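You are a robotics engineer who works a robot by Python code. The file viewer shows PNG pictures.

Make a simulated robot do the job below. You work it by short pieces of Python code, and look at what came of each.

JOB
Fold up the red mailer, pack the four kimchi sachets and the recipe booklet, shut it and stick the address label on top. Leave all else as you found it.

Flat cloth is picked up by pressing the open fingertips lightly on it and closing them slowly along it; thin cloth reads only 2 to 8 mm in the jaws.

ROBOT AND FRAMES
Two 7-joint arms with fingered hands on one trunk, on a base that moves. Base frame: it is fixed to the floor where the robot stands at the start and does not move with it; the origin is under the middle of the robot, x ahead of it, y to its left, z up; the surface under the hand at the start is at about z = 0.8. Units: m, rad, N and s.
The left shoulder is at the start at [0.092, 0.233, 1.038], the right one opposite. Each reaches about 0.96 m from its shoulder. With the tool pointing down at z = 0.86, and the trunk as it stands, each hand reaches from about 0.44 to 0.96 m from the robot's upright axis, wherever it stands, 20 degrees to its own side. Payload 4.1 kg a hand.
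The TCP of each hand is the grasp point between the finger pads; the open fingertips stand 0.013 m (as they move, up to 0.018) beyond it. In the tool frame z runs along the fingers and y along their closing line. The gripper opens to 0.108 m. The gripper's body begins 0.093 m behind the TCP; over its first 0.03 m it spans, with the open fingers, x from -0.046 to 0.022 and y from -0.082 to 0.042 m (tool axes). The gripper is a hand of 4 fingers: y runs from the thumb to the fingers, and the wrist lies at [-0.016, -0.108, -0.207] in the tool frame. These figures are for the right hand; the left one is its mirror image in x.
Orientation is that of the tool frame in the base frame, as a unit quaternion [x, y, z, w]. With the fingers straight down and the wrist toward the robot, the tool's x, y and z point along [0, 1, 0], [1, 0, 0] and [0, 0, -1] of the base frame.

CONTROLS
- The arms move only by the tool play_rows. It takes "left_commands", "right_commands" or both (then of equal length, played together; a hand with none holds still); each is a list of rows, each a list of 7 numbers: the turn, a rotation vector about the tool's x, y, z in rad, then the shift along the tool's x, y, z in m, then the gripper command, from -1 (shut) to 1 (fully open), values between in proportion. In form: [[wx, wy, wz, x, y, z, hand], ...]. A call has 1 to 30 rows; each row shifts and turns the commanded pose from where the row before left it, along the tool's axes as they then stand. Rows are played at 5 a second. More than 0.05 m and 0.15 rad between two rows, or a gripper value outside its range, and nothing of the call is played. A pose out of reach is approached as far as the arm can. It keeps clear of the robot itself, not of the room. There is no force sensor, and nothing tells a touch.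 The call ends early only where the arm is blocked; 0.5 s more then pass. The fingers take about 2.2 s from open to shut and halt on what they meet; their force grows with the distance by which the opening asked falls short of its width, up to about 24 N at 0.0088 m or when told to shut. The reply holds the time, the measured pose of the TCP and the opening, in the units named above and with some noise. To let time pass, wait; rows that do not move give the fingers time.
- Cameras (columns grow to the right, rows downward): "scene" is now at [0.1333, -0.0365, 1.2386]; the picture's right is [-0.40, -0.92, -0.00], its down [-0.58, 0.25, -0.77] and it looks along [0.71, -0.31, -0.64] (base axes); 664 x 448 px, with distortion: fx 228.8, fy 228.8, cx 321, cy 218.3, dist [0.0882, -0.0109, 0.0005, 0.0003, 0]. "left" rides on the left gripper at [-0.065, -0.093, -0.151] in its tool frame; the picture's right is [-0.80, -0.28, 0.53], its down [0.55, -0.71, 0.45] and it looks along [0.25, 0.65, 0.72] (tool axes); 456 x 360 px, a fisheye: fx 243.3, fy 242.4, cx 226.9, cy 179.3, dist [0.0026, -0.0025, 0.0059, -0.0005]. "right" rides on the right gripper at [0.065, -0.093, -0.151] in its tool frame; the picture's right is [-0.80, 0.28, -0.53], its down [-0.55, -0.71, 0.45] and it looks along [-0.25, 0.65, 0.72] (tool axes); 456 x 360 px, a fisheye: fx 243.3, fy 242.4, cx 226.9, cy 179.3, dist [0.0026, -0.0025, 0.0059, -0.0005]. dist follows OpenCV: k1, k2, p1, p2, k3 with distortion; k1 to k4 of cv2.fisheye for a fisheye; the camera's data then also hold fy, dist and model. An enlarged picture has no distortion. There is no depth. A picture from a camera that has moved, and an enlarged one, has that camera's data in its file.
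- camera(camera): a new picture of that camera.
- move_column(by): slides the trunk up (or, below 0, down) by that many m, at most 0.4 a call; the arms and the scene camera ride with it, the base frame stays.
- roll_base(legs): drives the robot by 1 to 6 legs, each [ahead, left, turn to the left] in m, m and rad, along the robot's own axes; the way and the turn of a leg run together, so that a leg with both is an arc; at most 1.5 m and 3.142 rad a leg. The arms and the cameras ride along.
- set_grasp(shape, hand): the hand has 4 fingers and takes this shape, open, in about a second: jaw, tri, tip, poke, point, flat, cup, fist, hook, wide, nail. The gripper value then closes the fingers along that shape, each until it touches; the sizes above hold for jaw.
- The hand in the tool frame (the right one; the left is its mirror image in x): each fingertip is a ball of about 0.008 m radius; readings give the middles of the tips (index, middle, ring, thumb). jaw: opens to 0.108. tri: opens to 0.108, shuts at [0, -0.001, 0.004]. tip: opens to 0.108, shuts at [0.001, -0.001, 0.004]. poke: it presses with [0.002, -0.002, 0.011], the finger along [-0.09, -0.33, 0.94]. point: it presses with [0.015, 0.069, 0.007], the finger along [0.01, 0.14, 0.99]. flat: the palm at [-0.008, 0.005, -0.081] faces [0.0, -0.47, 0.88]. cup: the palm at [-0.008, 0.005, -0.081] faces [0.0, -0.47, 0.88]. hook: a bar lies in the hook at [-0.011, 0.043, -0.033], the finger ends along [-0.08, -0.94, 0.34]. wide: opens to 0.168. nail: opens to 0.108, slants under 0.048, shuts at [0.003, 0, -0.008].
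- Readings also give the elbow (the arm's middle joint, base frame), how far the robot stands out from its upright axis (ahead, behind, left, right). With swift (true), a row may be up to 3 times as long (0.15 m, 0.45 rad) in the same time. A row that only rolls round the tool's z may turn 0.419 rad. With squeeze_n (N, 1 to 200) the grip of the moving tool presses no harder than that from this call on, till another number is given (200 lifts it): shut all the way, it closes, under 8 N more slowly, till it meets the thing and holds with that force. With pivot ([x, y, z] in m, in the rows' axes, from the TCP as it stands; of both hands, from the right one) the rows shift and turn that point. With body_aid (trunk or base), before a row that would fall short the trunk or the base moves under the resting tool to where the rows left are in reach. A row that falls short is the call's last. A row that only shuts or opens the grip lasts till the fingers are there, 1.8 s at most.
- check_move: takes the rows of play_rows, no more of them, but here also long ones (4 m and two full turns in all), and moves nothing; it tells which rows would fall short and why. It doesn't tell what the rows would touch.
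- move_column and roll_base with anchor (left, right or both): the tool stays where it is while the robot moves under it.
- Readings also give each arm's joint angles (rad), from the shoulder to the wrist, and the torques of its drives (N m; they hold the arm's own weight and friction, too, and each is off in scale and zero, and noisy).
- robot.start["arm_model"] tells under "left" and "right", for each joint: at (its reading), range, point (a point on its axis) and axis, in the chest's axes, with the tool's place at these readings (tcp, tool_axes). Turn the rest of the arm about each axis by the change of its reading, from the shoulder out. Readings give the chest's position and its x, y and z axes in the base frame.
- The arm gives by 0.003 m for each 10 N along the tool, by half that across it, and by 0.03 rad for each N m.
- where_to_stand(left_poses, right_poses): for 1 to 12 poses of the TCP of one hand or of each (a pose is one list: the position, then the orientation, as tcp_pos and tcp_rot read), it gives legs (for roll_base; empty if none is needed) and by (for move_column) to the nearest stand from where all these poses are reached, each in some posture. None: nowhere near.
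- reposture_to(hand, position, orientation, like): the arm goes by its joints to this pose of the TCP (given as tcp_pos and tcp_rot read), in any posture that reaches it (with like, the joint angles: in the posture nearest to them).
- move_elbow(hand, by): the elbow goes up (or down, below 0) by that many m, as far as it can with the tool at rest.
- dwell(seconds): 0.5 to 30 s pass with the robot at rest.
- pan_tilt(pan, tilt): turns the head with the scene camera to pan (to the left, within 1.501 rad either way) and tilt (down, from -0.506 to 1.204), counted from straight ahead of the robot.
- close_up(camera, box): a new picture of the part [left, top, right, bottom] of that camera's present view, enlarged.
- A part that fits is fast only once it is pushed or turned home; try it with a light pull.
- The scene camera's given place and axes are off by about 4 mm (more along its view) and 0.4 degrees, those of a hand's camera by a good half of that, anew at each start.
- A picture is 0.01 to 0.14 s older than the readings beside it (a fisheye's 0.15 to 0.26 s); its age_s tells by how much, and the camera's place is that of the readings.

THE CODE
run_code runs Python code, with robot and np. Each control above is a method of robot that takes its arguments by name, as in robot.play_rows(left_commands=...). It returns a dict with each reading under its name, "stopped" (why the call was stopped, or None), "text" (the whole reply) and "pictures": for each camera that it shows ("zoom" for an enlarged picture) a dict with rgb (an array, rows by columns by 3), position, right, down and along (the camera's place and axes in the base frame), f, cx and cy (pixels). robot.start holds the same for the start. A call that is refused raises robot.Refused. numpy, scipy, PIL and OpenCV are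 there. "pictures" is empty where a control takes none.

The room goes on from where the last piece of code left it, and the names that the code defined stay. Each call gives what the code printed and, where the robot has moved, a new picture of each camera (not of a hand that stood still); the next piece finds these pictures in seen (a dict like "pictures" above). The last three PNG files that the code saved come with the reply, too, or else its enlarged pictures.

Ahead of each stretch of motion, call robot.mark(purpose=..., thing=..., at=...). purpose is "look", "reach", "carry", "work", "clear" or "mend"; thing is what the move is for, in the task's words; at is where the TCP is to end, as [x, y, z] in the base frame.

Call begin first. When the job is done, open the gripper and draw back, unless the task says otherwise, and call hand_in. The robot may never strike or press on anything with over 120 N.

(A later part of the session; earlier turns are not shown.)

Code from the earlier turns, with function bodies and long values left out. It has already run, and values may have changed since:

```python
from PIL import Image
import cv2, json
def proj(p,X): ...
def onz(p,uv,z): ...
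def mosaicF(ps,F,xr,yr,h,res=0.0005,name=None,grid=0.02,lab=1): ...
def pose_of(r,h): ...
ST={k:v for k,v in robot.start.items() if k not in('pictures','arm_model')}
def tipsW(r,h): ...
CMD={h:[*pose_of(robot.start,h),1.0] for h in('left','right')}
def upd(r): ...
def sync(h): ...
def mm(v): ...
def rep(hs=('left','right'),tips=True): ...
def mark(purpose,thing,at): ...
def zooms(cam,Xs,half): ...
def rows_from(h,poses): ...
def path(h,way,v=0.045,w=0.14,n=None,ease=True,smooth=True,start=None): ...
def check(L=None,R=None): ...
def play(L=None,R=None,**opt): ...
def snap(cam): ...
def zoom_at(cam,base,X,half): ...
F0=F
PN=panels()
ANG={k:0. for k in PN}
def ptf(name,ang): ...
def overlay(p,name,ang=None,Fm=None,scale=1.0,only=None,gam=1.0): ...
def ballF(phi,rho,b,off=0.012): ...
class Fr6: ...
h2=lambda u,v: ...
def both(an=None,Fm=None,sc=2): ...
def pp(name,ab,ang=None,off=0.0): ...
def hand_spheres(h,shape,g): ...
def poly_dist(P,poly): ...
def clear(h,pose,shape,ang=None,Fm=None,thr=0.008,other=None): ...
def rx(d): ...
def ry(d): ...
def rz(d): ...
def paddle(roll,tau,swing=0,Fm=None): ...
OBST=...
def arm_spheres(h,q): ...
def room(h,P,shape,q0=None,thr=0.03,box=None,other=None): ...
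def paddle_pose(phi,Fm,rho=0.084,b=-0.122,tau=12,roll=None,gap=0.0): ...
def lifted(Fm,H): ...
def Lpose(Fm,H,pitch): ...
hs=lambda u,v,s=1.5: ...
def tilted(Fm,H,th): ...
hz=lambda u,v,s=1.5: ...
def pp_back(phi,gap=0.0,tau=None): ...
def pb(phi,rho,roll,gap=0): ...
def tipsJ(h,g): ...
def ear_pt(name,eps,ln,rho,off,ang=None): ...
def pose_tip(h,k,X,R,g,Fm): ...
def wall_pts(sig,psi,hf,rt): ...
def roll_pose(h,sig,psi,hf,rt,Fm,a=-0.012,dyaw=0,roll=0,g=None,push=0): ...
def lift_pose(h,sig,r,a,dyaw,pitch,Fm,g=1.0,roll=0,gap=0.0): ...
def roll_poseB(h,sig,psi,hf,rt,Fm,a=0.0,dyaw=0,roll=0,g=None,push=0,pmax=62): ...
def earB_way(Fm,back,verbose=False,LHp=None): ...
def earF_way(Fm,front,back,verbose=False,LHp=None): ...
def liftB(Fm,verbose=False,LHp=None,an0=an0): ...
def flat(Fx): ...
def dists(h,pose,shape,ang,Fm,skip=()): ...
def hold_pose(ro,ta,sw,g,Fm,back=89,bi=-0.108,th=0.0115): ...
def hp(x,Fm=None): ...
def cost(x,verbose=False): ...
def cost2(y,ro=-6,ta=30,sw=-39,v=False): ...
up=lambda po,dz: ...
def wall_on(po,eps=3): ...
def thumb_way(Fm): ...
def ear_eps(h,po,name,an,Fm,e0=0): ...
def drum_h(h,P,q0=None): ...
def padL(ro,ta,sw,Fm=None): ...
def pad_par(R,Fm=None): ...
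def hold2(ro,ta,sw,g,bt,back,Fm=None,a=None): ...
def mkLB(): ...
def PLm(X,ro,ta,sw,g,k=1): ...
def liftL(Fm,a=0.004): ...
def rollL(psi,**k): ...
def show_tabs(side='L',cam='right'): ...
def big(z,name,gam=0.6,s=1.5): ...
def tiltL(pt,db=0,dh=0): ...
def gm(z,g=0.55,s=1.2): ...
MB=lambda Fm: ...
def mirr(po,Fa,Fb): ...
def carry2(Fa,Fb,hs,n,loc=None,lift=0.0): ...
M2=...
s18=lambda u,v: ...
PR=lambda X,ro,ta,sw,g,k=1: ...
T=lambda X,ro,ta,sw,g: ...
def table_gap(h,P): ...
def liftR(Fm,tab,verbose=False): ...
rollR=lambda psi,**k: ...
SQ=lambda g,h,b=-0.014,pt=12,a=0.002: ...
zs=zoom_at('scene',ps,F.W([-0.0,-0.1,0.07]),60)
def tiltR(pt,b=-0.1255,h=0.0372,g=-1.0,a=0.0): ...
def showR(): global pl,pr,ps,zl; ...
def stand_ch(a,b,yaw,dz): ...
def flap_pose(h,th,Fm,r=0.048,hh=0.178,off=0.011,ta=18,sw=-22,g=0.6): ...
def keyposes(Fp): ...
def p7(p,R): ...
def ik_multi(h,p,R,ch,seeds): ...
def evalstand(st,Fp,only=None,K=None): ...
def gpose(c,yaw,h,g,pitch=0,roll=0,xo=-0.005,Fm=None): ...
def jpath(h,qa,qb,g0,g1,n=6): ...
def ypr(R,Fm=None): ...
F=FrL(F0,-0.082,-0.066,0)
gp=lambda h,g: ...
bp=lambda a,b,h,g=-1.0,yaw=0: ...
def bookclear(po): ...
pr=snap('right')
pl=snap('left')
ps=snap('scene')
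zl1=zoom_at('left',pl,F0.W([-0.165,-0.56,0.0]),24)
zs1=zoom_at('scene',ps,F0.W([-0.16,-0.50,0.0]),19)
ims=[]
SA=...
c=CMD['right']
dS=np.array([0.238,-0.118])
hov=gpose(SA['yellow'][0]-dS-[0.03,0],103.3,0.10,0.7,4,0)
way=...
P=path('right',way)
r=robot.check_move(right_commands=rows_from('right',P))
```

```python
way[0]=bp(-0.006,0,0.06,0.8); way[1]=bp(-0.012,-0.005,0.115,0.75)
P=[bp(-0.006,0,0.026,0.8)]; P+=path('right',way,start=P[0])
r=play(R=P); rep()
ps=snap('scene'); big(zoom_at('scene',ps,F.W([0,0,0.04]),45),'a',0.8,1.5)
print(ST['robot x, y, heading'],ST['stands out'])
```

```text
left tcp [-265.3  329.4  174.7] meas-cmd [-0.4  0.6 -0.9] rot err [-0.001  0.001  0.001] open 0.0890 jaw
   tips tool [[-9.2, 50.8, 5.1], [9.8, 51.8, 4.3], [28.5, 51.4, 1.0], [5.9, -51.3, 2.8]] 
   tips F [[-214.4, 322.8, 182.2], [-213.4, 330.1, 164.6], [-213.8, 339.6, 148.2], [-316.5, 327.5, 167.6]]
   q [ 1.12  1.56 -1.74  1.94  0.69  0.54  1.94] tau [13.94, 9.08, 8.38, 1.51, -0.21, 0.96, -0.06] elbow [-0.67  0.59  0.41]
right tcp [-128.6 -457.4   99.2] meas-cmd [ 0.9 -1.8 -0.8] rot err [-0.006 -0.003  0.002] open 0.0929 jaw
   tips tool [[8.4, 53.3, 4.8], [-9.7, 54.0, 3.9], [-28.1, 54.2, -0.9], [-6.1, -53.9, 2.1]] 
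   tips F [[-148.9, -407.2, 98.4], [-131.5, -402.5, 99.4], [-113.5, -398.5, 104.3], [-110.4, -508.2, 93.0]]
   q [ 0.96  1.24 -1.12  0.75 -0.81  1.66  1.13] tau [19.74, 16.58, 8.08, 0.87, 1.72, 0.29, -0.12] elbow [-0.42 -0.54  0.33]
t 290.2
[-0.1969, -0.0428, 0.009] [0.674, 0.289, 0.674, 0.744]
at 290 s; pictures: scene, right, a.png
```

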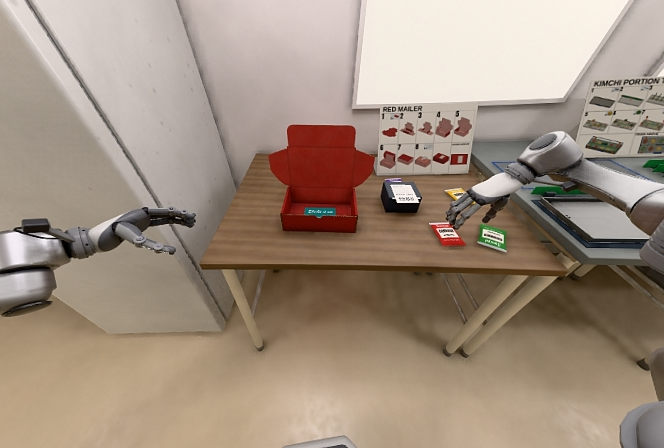

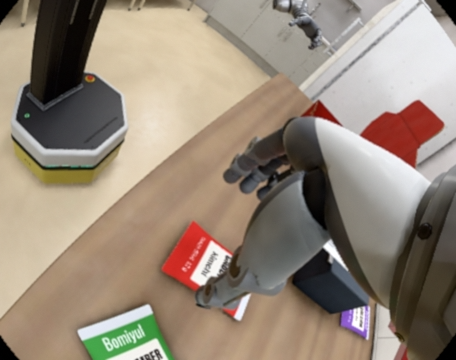

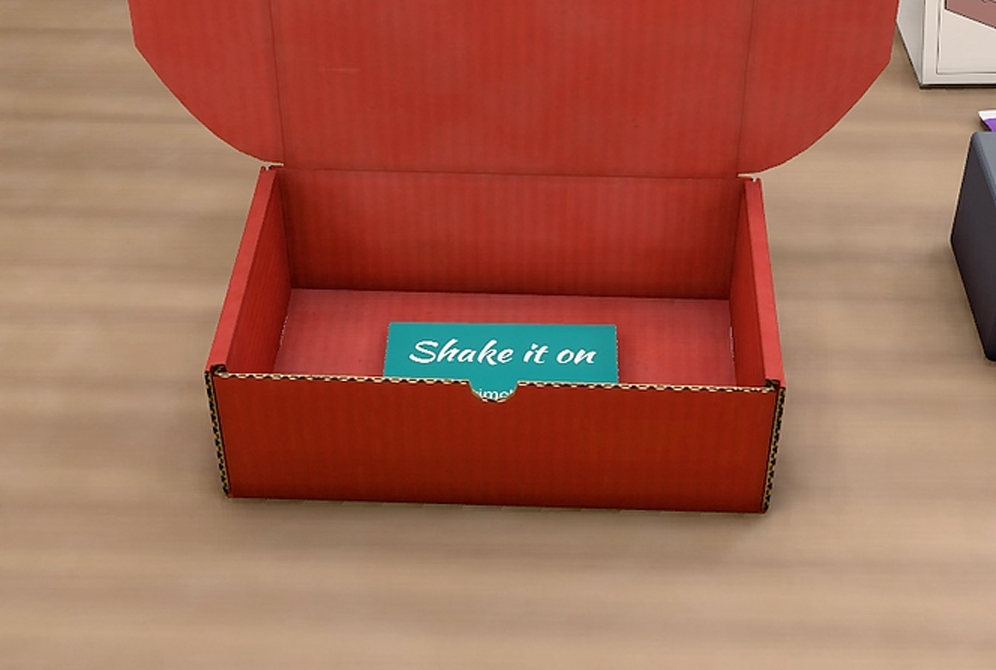

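```python
hd=ST['robot x, y, heading'][2]; dW=F0.R@np.array([*dS,0]); leg=[float(dW[0]*np.cos(hd)+dW[1]*np.sin(hd)),float(-dW[0]*np.sin(hd)+dW[1]*np.cos(hd)),0.0]; print(leg)
for h in('left','right'):
    C,rr,tag=arm_spheres(h,np.array(ST[h+'_joint angles'])); p,R=pose_of(ST,h); C2,r2,t2=hand_spheres(h,'jaw',0.7); C=np.r_[C,p+C2@R.T]; rr=np.r_[rr,r2]
    best={}
    for s in np.linspace(0,1,11):
        X=F0.L(C+dW*s)
        for k,(lo,hi) in OBST.items(): best[k]=min(best.get(k,9),round(float((np.linalg.norm(np.maximum(0,np.maximum(np.array(lo)-X,X-np.array(hi))),axis=1)-rr).min()),3))
    print(h,best); assert min(best.values())>0.03
mark('reach','yellow kimchi sachet',pose_of(ST,'right')[0]+dW)
r=upd(robot.roll_base(legs=[leg])); sync('left'); sync('right')
print(ST['robot x, y, heading'],mm(F0.L([*ST['robot x, y, heading'][:2],0.8])))
rep()
ps=snap('scene'); pr=snap('right'); pl=snap('left')
overlay(ps,'a',None,F,2); X=SA['yellow'][0]; mosaicF([pr],F0,(X[0]-0.09,X[0]+0.09),(X[1]-0.09,X[1]+0.09),0.005,res=0.0003,grid=0.02,name='b')
```

```text
[0.21723769459823242, -0.15289141259614641, 0.0]
left {'disp': 0.463, 'fridge': 0.073, 'card': 0.535, 'wall': 0.484, 'table': 0.141, 'bench': 0.934}
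right {'disp': 0.075, 'fridge': 0.919, 'card': 0.099, 'wall': 0.319, 'table': 0.084, 'bench': 0.092}
[0.0149, -0.1936, 0.005] [-644.1 -220.5   -0.5]
left tcp [-27.7 207.7 174.3] meas-cmd [0. 0. 0.] rot err [0. 0. 0.] open 0.0890 jaw
   tips tool [[-9.2, 50.8, 5.1], [9.8, 51.8, 4.3], [28.5, 51.4, 1.0], [5.9, -51.3, 2.8]] 
   tips F [[23.3, 201.5, 181.7], [24.2, 208.9, 164.2], [23.7, 218.4, 147.8], [-78.8, 205.4, 167.2]]
   q [ 1.12  1.56 -1.74  1.94  0.7   0.53  1.93] tau [13.42, 9.08, 8.23, 1.58, -0.2, 0.86, 0.03] elbow [-0.43  0.46  0.41]
right tcp [ 109.4 -577.9   99.7] meas-cmd [0. 0. 0.] rot err [0. 0. 0.] open 0.0929 jaw
   tips tool [[8.4, 53.3, 4.8], [-9.7, 54.0, 3.9], [-28.3, 55.2, 0.5], [-6.1, -53.9, 2.1]] 
   tips F [[89.1, -527.7, 98.7], [106.6, -523.0, 99.7], [124.5, -517.9, 103.2], [127.5, -628.8, 93.7]]
   q [ 0.96  1.24 -1.12  0.75 -0.82  1.66  1.13] tau [19.66, 16.13, 8.64, 0.7, 1.71, 0.19, -0.07] elbow [-0.18 -0.66  0.33]
t 292.7
at 293 s; pictures: scene, right, left, a.png, b.png
```

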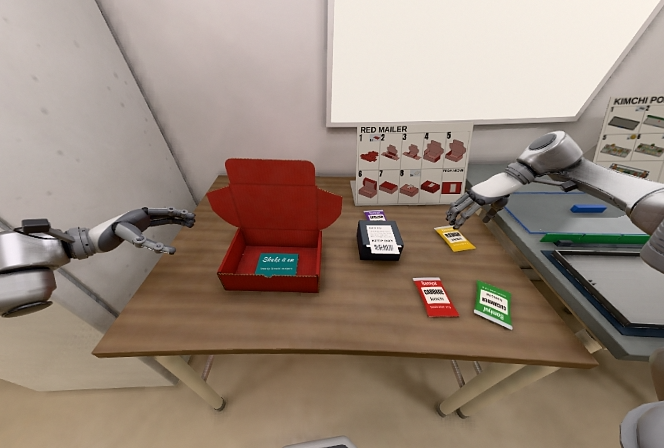

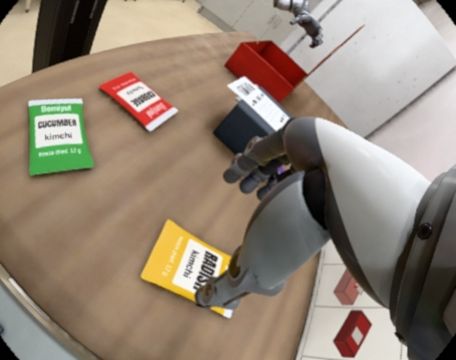

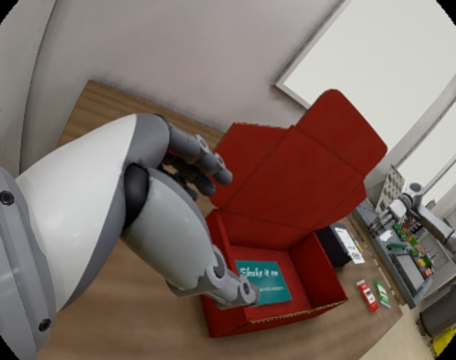

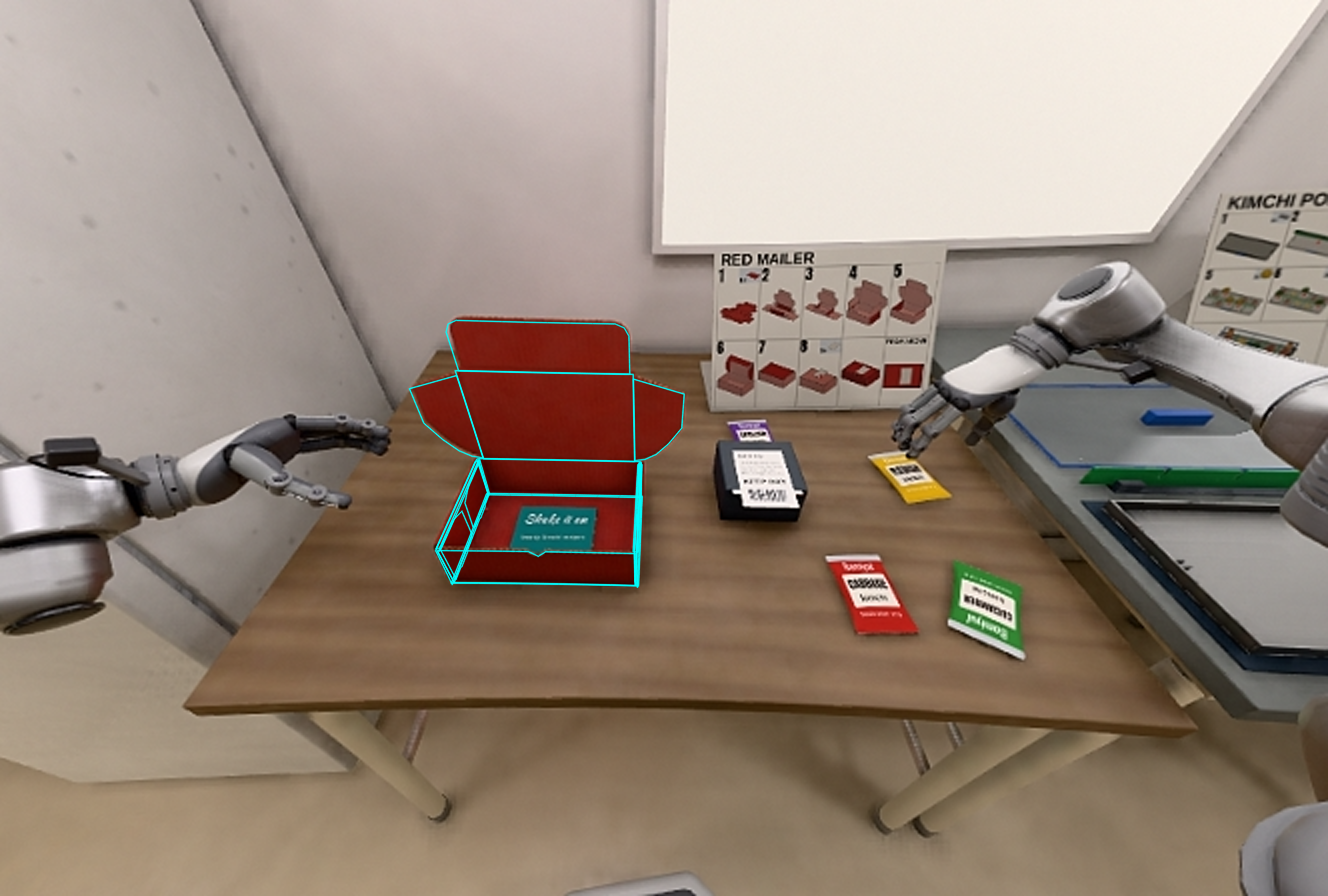

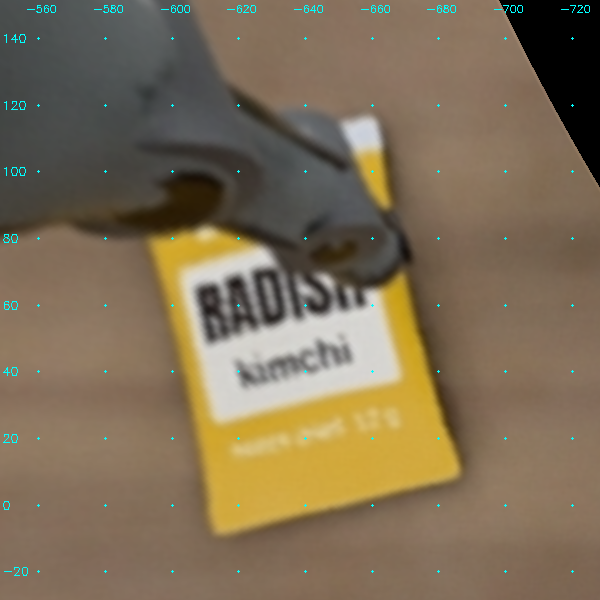

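```python
M3=zooms('scene',[F0.W([-0.16,-0.5,0]),F0.W([-0.172,-0.64,0]),F0.W([0.056,-0.638,0]),F0.W([0.0,-0.38,0.05]),F0.W([0.16,-0.40,0])],36)
ims=[]
for X in ([-0.16,-0.503],[-0.17,-0.643],[0.061,-0.64],[0.15,-0.40]):
    ims.append(mosaicF(M3,F0,(X[0]-0.08,X[0]+0.08),(X[1]-0.07,X[1]+0.07),0.005,res=0.0004,grid=0.02))
Image.fromarray(np.concatenate(ims,1)).save('c.png')
zs=zoom_at('scene',ps,F.W([0,0,0.04]),60); overlay(zs,'a',None,F,1.5,only=['base','front','sideL','sideR','back','lid'])
SA['yellow']=(np.array([0.056,-0.6375]),13.5)
def sp(name,h,g,roll=0,pitch=1.2,d=(0,0)): c,y=SA[name]; return gpose(c+np.array(d),90+y,h,g,pitch,roll,xo=-0.002)
P=path('right',[sp('yellow',0.05,0.63),sp('yellow',0.0102,0.63)]); room('right',P,'jaw'); check(R=P)
P=[sp('purple',0.12,0.63),sp('purple',0.0102,0.63)]; room('right',P,'jaw'); check(R=P)
```

```text
Traceback (most recent call last):
  File "code191", line 6, in <module>
    Image.fromarray(np.concatenate(ims,1)).save('c.png')
                    ~~~~~~~~~~~~~~^^^^^^^
ValueError: all the input array dimensions except for the concatenation axis must match exactly, but along dimension 0, the array at index 0 has size 400 and the array at index 2 has size 401
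at 293 s; pictures: 1418_zoom.png, 1419_zoom.png, 1420_zoom.png
```

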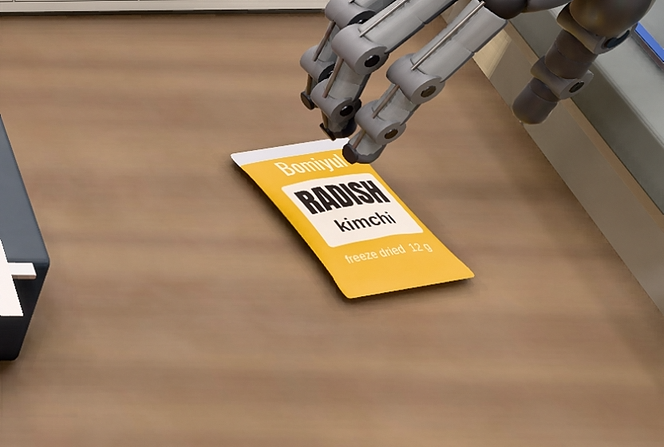

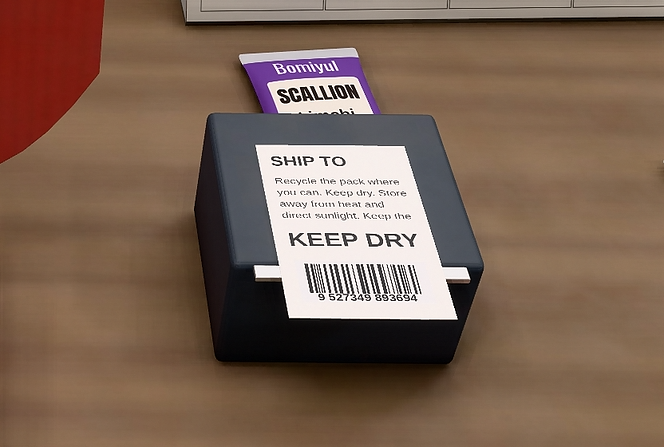

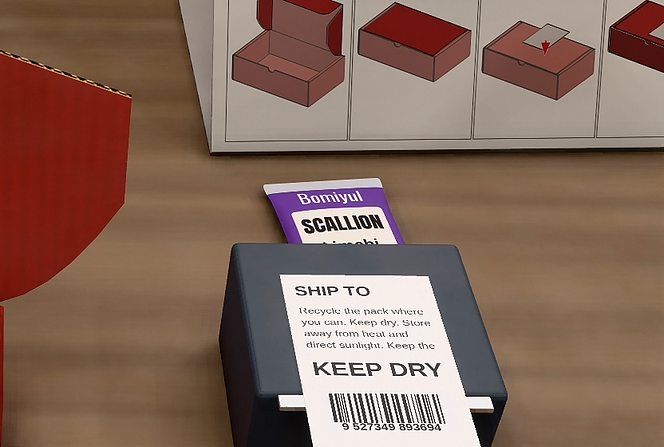

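```python
Image.fromarray(np.concatenate([i[:400] for i in ims],1)).save('c.png')
zs=zoom_at('scene',ps,F.W([0,0,0.04]),60); overlay(zs,'a',None,F,1.5,only=['base','front','sideL','sideR','back','lid'])
SA['yellow']=(np.array([0.056,-0.6375]),13.5)
def sp(name,h,g,roll=0,pitch=1.2,d=(0,0)): c,y=SA[name]; return gpose(c+np.array(d),90+y,h,g,pitch,roll,xo=-0.002)
P=path('right',[sp('yellow',0.05,0.63),sp('yellow',0.0102,0.63)]); room('right',P,'jaw'); r=check(R=P)
P=[sp('purple',0.12,0.63),sp('purple',0.0102,0.63)]; room('right',P,'jaw'); r=check(R=P)
```

```text
right rows 4 ik err 0.0001 q [ 0.97  1.   -1.2   0.39 -0.86  1.65  0.95] {'table': (0.014, 'index', 3), 'bench': (0.011, 'drum', 3)}
check: every row is in reach
right fingertips at the last pose, as now bent (base frame): [[0.632, -0.654, 0.807], [0.65, -0.652, 0.808], [0.668, -0.649, 0.812], [0.656, -0.76, 0.807]]
right rows 2 ik err 0.0001 q [ 1.17  0.61 -1.23  0.21 -0.89  1.46  1.26] {'card': (-0.004, 'wrist', 1), 'table': (0.014, 'index', 1)}
check: every row is in reach
right fingertips at the last pose, as now bent (base frame): [[0.76, -0.431, 0.807], [0.778, -0.43, 0.808], [0.796, -0.43, 0.812], [0.772, -0.538, 0.807]]
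at 293 s; pictures: scene, c.png, a.png
```

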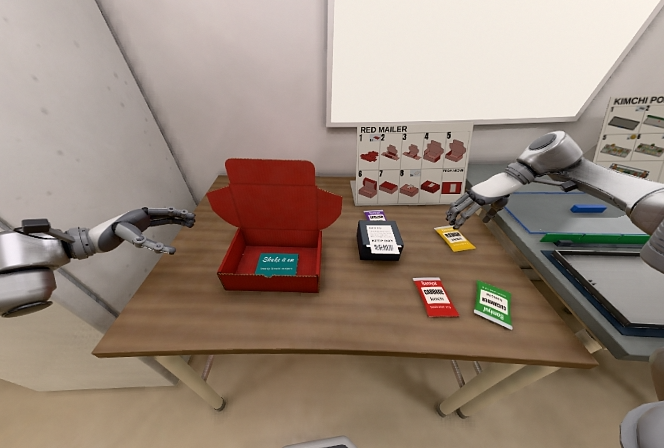

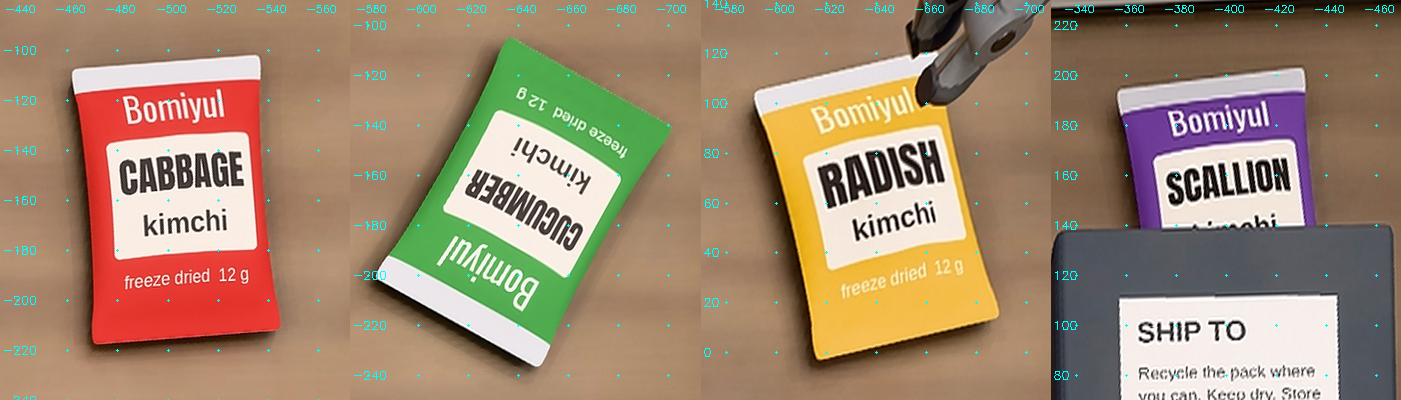

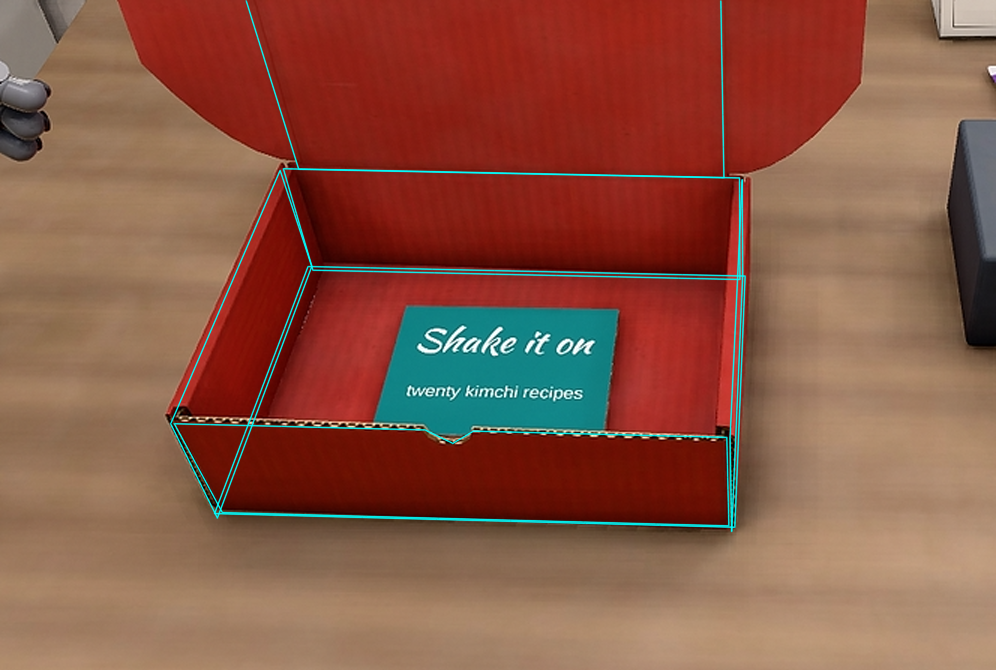

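```python
SA['purple']=(np.array([0.1435,-0.3985]),6.1); SA['red']=(np.array([-0.160,-0.502]),4.4); SA['green']=(np.array([-0.1705,-0.642]),-28.6)
mark('reach','yellow kimchi sachet',sp('yellow',0.011,0)[0])
r=upd(robot.set_grasp(shape='tri',hand='right')); CMD['right'][2]=1.0
print(ST['right_opening'],mm(ST['right_fingertips']).tolist())
P=path('right',[sp('yellow',0.055,0.75),sp('yellow',0.028,0.62)],v=0.03)
r=play(R=P); rep(('right',))
pr=snap('right'); X=SA['yellow'][0]; mosaicF([pr],F0,(X[0]-0.09,X[0]+0.09),(X[1]-0.09,X[1]+0.09),0.005,res=0.0003,grid=0.02,name='b')
print(mm(F0.L(tipsW(ST,'right'))))
```

```text
0.1029 [[10.3, 61.3, 4.0], [-10.0, 62.2, 4.0], [-27.4, -8.5, -54.4], [-6.9, -60.4, 2.4]]
right tcp [ 137.6 -570.5   28. ] meas-cmd [1.6 1.5 0. ] rot err [ 0.001  0.001 -0.002] open 0.0943 tri
   tips tool [[9.2, 52.0, 4.2], [-10.3, 51.7, 4.1], [-26.7, -7.0, -59.0], [-7.1, -55.1, 2.8]] 
   tips F [[116.4, -522.1, 24.9], [135.4, -517.8, 24.9], [165.5, -572.1, 86.8], [157.5, -622.3, 24.1]]
   q [ 0.98  1.06 -1.18  0.49 -0.87  1.64  1.  ] tau [22.25, 16.19, 6.76, 0.84, 1.54, 0.25, -0.03] elbow [-0.14 -0.61  0.29]
t 294.9
[[  34.4 -588.1   24.9]
 [  53.4 -583.8   24.9]
 [  83.5 -638.1   86.8]
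 [  75.5 -688.3   24.1]]
at 295 s; pictures: scene, right, b.png
```

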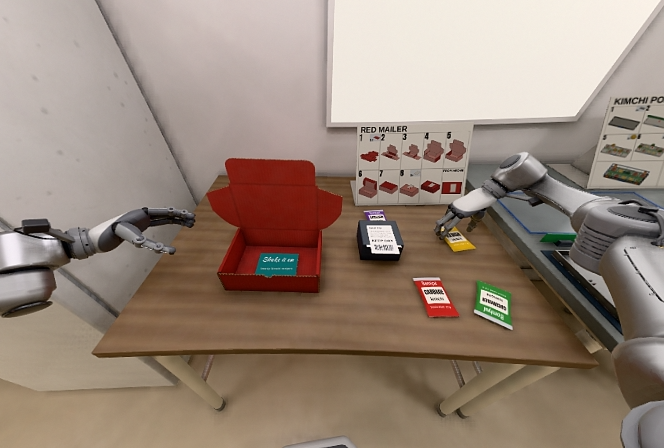

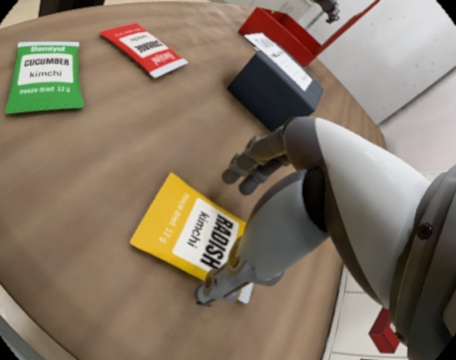

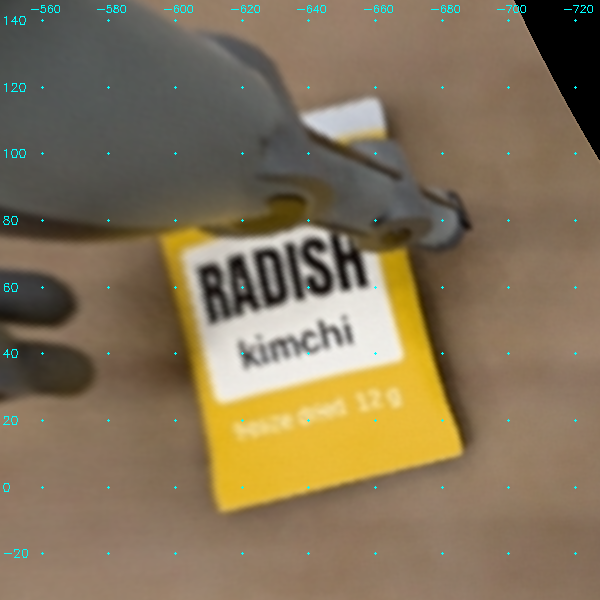

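```python
def pick(name,sq=10,roll=0,pitch=1.0,h0=0.0105,g0=0.55):
    G=sp(name,h0,g0,roll,pitch)
    play(R=[sp(name,0.015,g0,roll,pitch),G],squeeze_n=200)
    play(R=[(G[0],G[1],-1.0)],squeeze_n=sq); o1=ST['right_opening']
    play(R=[(G[0],G[1],-1.0)]); o2=ST['right_opening']
    print('open',o1,o2,'tips',mm(F0.L(tipsW(ST,'right')))[:,2],'meas-cmd',mm(pose_of(ST,'right')[0]-G[0]),'t',ST['t'])
    return (G[0],G[1],-1.0)
G=pick('yellow')
if 0.058<ST['right_opening']<0.080:
    mark('carry','yellow kimchi sachet',F.W([0.005,0.036,0.025]))
    play(R=[up(G,d) for d in (0.004,0.012,0.028,0.05)])
rep(('right',))
ps=snap('scene'); pr=snap('right'); big(zoom_at('scene',ps,pose_of(ST,'right')[0],20),'a',0.9,1.5); big(pr,'b',0.9,2)
```

```text
open 0.073 0.0694 tips [ 9.3  9.1 76.3  9.4] meas-cmd [0.5 0.5 2.3] t 297.6
right tcp [ 132.9 -570.9   62.3] meas-cmd [-3.1  1.1  1.8] rot err [0.001 0.003 0.002] open 0.0269 tri
   tips tool [[9.0, 18.2, 3.8], [-10.0, 20.2, 2.9], [-26.3, -7.8, -59.7], [-0.3, -22.3, 3.0]] 
   tips F [[119.9, -555.2, 58.8], [137.9, -548.9, 59.7], [160.7, -573.3, 121.8], [138.4, -592.5, 58.9]]
   q [ 1.    1.13 -1.16  0.6  -0.87  1.64  1.08] tau [21.44, 15.17, 7.62, 0.52, 1.71, 0.36, -0.11] elbow [-0.16 -0.63  0.31]
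t 299.6
at 300 s; pictures: scene, right, a.png, b.png
```

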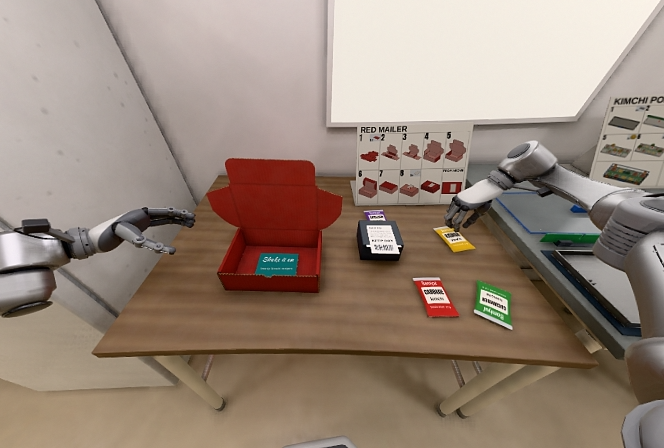

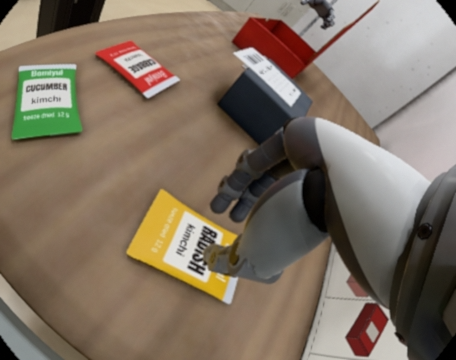

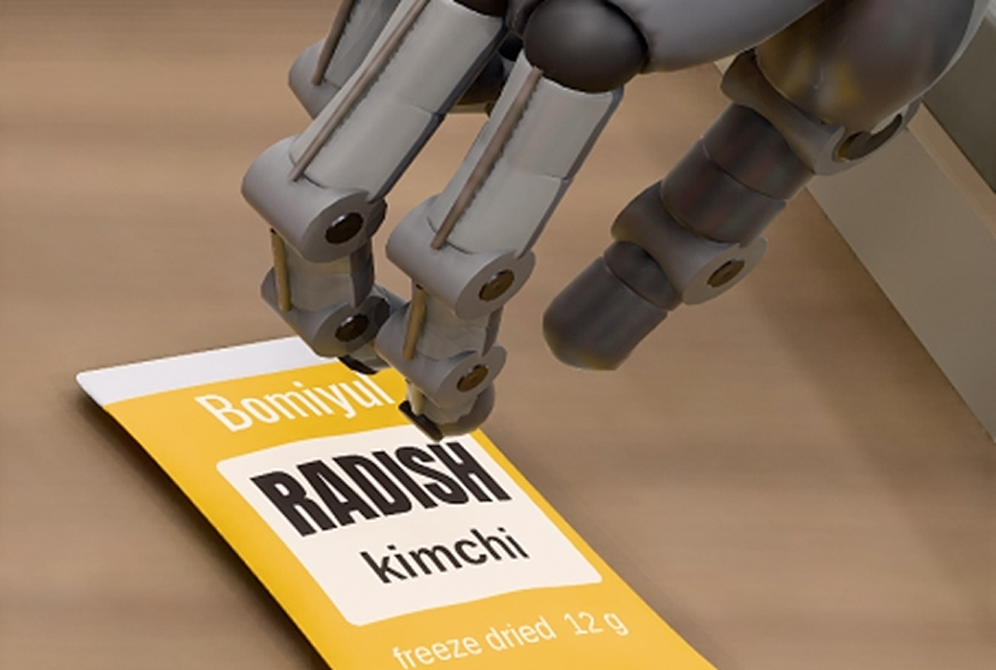

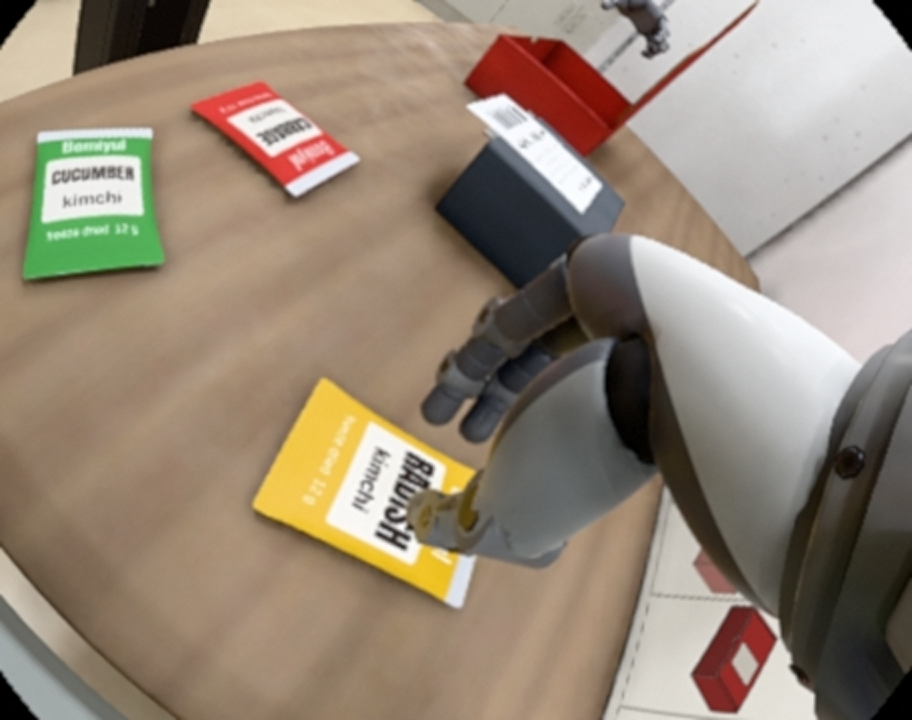

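```python
ps=snap('scene'); TW=tipsW(ST,'left')
def ann(z,pts,name,s=1.5,rad=0.008):
    im=np.clip(255*(z['rgb']/255.)**0.75,0,255).astype(np.uint8); im=cv2.resize(im,None,fx=s,fy=s,interpolation=cv2.INTER_CUBIC)
    for X in pts:
        uv=(proj(z,X)[0]+0.5)*s-0.5; d=(X-z['position'])@z['along']; cv2.circle(im,tuple(uv.astype(int)),int(rad/d*z['f']*s),(0,255,255),1)
    Image.fromarray(im).save(name+'.png')
z1=zoom_at('scene',ps,(TW[0]+TW[3])/2,36); ann(z1,[TW[0],TW[3]],'a')
pr=snap('right'); z2=zoom_at('right',pr,F0.W([-0.16,-0.50,0.005]),30); big(z2,'b',0.8,1.8)
pl=snap('left'); z3=zoom_at('left',pl,F0.W([-0.16,-0.56,0.005]),22); big(z3,'c',0.8,1.8)
print(mm(F0.L(pl['position'])),mm(F0.L(pr['position'])))
```

```text
[-206.3  257.6  284.8] [  10.7 -743.1  211.4]
at 300 s; pictures: a.png, b.png, c.png
```

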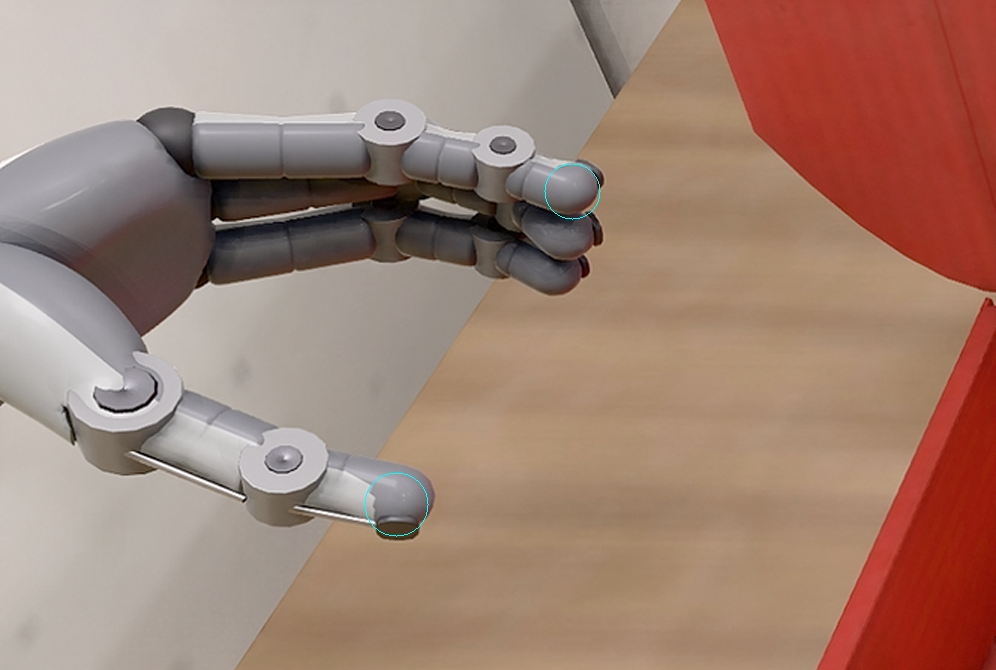

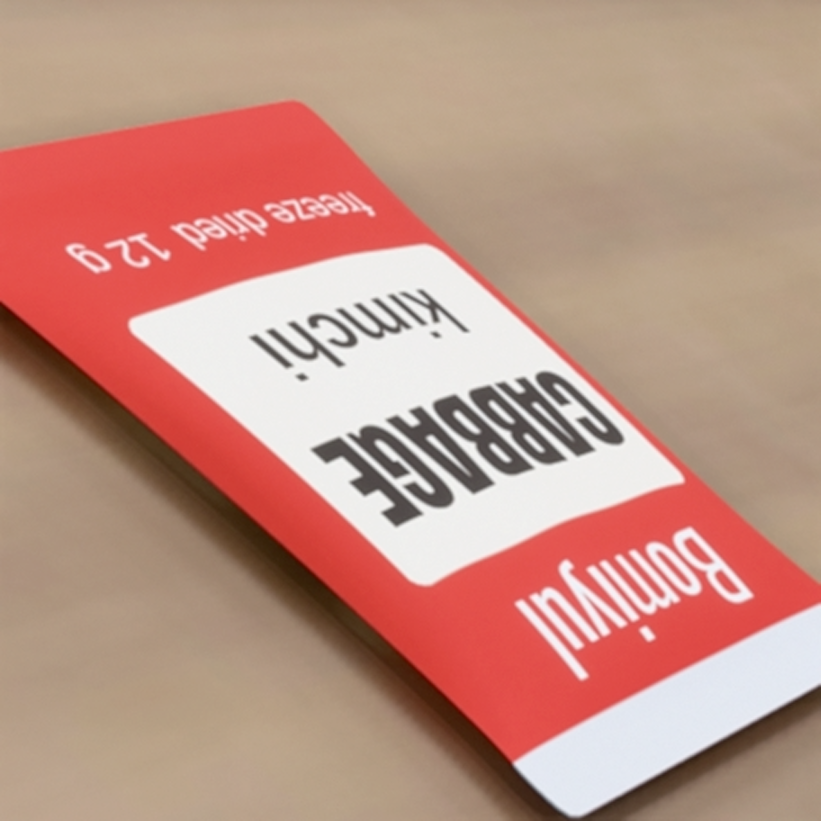

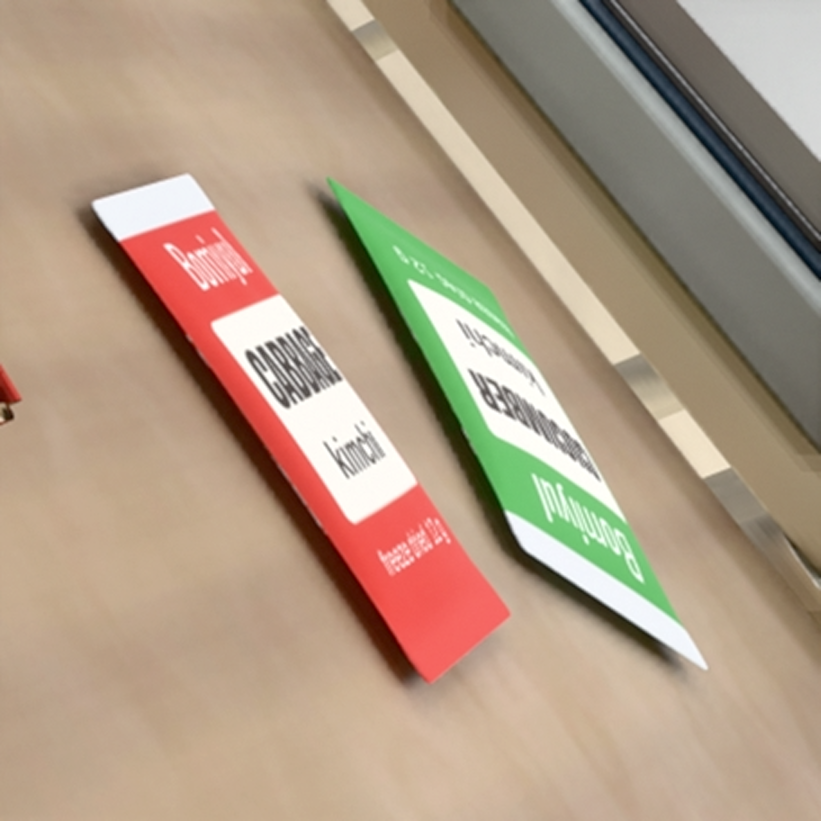

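```python
for hh in (0.004,0.005,0.006,0.007):
    c1=F0.L(onz(z2,[s18(300,98),s18(577,822)],0.8005+hh)); c2=F0.L(onz(z3,[s18(91,203),s18(188,173),s18(512,615),s18(430,684)],0.8005+hh))
    print(hh,'R',mm(c1)[:,:2].tolist(),'L',mm(c2)[:,:2].tolist())
for hh in (0.007,0.009,0.011,0.013):
    c1=F0.L(onz(z2,[s18(124,322),s18(431,242),s18(688,480),s18(425,589)],0.8005+hh)); c2=F0.L(onz(z3,[s18(208,320),s18(280,293),s18(417,484),s18(353,526)],0.8005+hh))
    print(hh,'label R',mm(c1)[:,:2].tolist(),'L',mm(c2)[:,:2].tolist())
```

```text
0.004 R [[-223.5, -465.7], [-106.4, -532.7]] L [[-109.5, -459.8], [-103.5, -533.6], [-213.5, -542.0], [-219.1, -469.1]]
0.005 R [[-222.4, -467.1], [-105.8, -533.7]] L [[-109.8, -457.2], [-103.9, -530.8], [-213.5, -539.2], [-219.0, -466.5]]
0.006 R [[-221.3, -468.4], [-105.3, -534.7]] L [[-110.2, -454.6], [-104.2, -528.0], [-213.5, -536.3], [-219.0, -463.9]]
0.007 R [[-220.1, -469.8], [-104.7, -535.7]] L [[-110.5, -452.1], [-104.6, -525.2], [-213.5, -533.5], [-218.9, -461.3]]
0.007 label R [[-188.3, -528.5], [-193.0, -471.9], [-146.0, -468.5], [-141.5, -524.7]] L [[-140.5, -474.4], [-136.8, -530.2], [-183.8, -531.8], [-188.0, -477.3]]
0.009 label R [[-186.3, -530.6], [-191.0, -474.5], [-144.4, -471.2], [-140.0, -526.8]] L [[-141.0, -469.1], [-137.3, -524.6], [-183.9, -526.2], [-188.1, -472.0]]
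0.011 label R [[-184.4, -532.7], [-189.0, -477.2], [-142.9, -473.9], [-138.5, -529.0]] L [[-141.5, -463.8], [-137.8, -518.9], [-184.1, -520.5], [-188.3, -466.7]]
0.013 label R [[-182.4, -534.8], [-187.0, -479.8], [-141.4, -476.6], [-137.0, -531.1]] L [[-141.9, -458.6], [-138.3, -513.2], [-184.3, -514.8], [-188.4, -461.4]]
at 300 s; pictures: none, as the robot has not moved
```

```python
X=SA['yellow'][0]; mosaicF([pr],F0,(X[0]-0.09,X[0]+0.09),(X[1]-0.09,X[1]+0.09),0.005,res=0.0003,grid=0.02,name='c')
cs=F0.L(onz(pr,[h2(323,379),h2(253,505),h2(461,608)],0.8055)); print(mm(cs),mm((cs[0]+cs[2])/2),np.degrees(np.arctan2(*(cs[2]-cs[1])[[1,0]])))
c=((cs[0]+cs[2])/2)[:2]; SA['yellow']=(c+[0.001,-0.0005],float(np.degrees(np.arctan2(*(cs[2]-cs[1])[[1,0]]))))
sync('right')
mark('mend','yellow kimchi sachet',sp('yellow',0.011,0)[0])
P=[sp('yellow',h,0.56,0,1.0) for h in (0.058,0.053,0.048,0.043,0.038,0.033,0.028,0.024)]
play(R=P,squeeze_n=200); print(ST['right_opening'])
if ST['right_opening']<0.080: play(R=[P[-1]]); print(ST['right_opening'])
dz=pose_of(ST,'right')[0][2]-CMD['right'][0][2]; print('drift',dz)
G=sp('yellow',0.0085-dz,0.56,0,1.0)
play(R=[sp('yellow',0.014-dz,0.56,0,1.0),G,G]); print('tips',mm(F0.L(tipsW(ST,'right')))[:,2],mm(pose_of(ST,'right')[0]-G[0]),ST['right_opening'])
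play(R=[(G[0],G[1],-1.0)],squeeze_n=12); print('tips',mm(F0.L(tipsW(ST,'right')))[:,2],mm(pose_of(ST,'right')[0]-G[0]),ST['right_opening'])
rep(('right',))
ps=snap('scene'); pr=snap('right'); big(zoom_at('scene',ps,pose_of(ST,'right')[0],19),'a',0.8,1.5); big(zoom_at('right',pr,pose_of(ST,'right')[0],65),'b',0.8,1.8)
```

```text
[[  -8.5 -613.2    5. ]
 [   9.3 -684.7    5. ]
 [ 115.9 -657.8    5. ]] [  53.7 -635.5    5. ] 14.138183729252445
0.0846
drift -0.0006000000000000449
tips [ 8.2  8.5 70.7  7.1] [ 2.7 -1.3  1.9] 0.0845
tips [ 6.6  7.3 70.6  8.6] [ 3.1 -1.7  1.7] 0.0745
right tcp [ 138.1 -571.8   10.8] meas-cmd [ 3.3 -1.3  1.7] rot err [ 0.006 -0.009  0.003] open 0.0745 tri
   tips tool [[9.4, 40.7, 4.6], [-10.3, 43.9, 4.1], [-26.3, -7.8, -59.7], [-6.1, -49.6, 1.7]] 
   tips F [[119.2, -534.5, 6.6], [137.5, -526.6, 7.3], [165.2, -573.8, 70.6], [156.0, -618.4, 8.6]]
   q [ 0.96  1.03 -1.18  0.46 -0.87  1.62  0.97] tau [18.32, 12.83, 4.65, 1.48, 0.82, -0.08, -0.1] elbow [-0.14 -0.61  0.28]
t 304.1
at 304 s; pictures: scene, right, c.png, a.png, b.png
```

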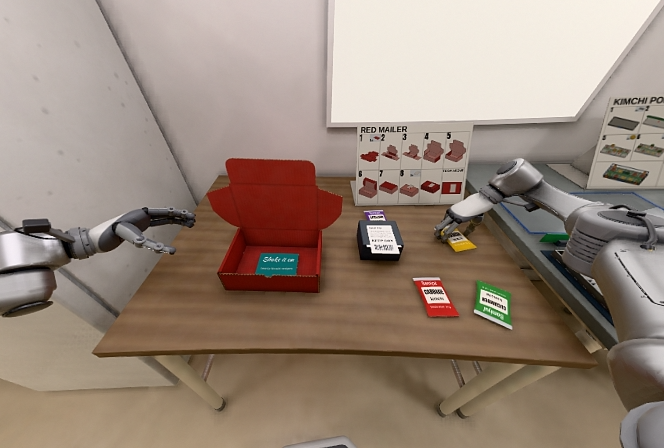

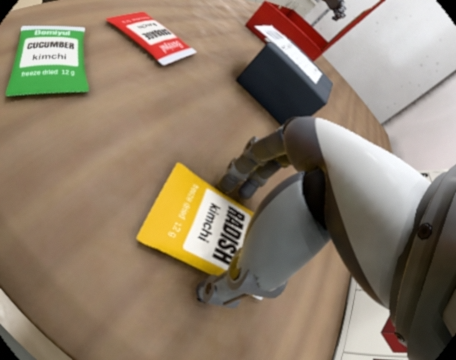

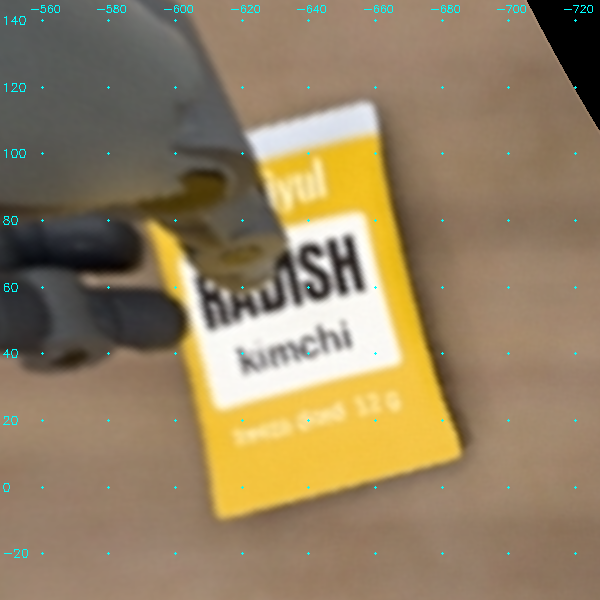

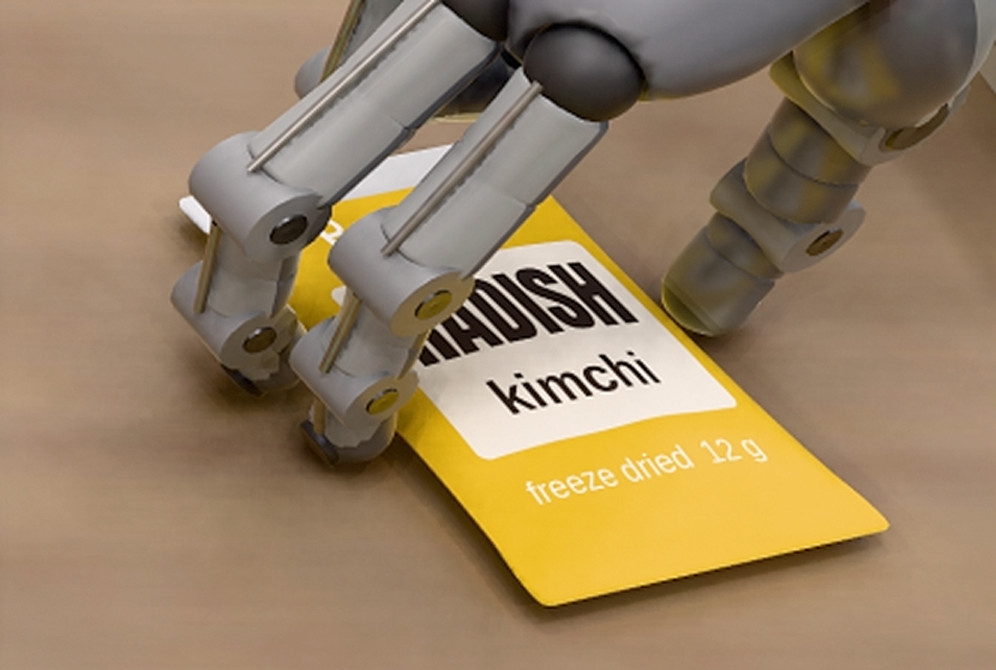

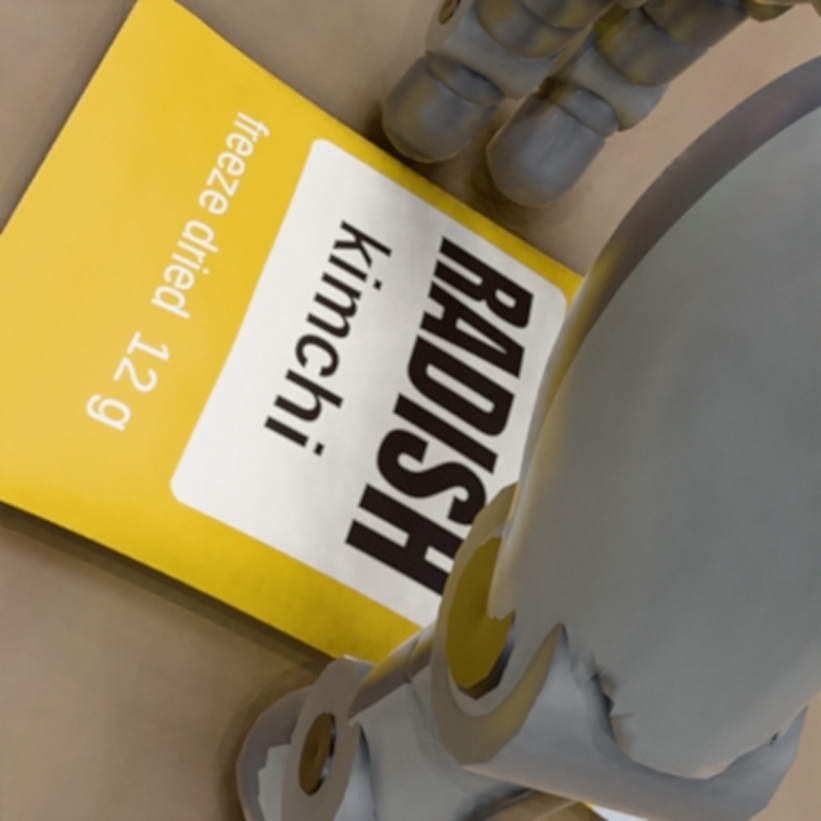

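```python
G=tuple(CMD['right'])
mark('carry','yellow kimchi sachet',F.W([0.005,0.036,0.025]))
play(R=[up(G,d) for d in (0.002,0.005,0.010,0.018,0.028)])
rep(('right',))
ps=snap('scene'); pr=snap('right'); big(zoom_at('scene',ps,pose_of(ST,'right')[0],19),'a',0.8,1.5); big(zoom_at('right',pr,pose_of(ST,'right')[0],65),'b',0.8,1.8)
```

```text
right tcp [ 136.2 -571.7   36.5] meas-cmd [ 1.4 -1.2 -0.6] rot err [ 0.002 -0.005  0.003] open 0.0456 tri
   tips tool [[8.8, 26.6, 4.0], [-9.8, 29.7, 3.8], [-26.3, -7.8, -59.7], [-3.4, -31.6, 3.7]] 
   tips F [[121.2, -548.0, 32.9], [138.5, -540.5, 33.2], [163.5, -573.9, 96.2], [147.1, -601.5, 32.3]]
   q [ 0.98  1.08 -1.17  0.53 -0.87  1.64  1.02] tau [21.78, 15.36, 6.72, 0.37, 1.7, 0.35, -0.12] elbow [-0.15 -0.62  0.29]
t 305.7
at 306 s; pictures: scene, right, a.png, b.png
```

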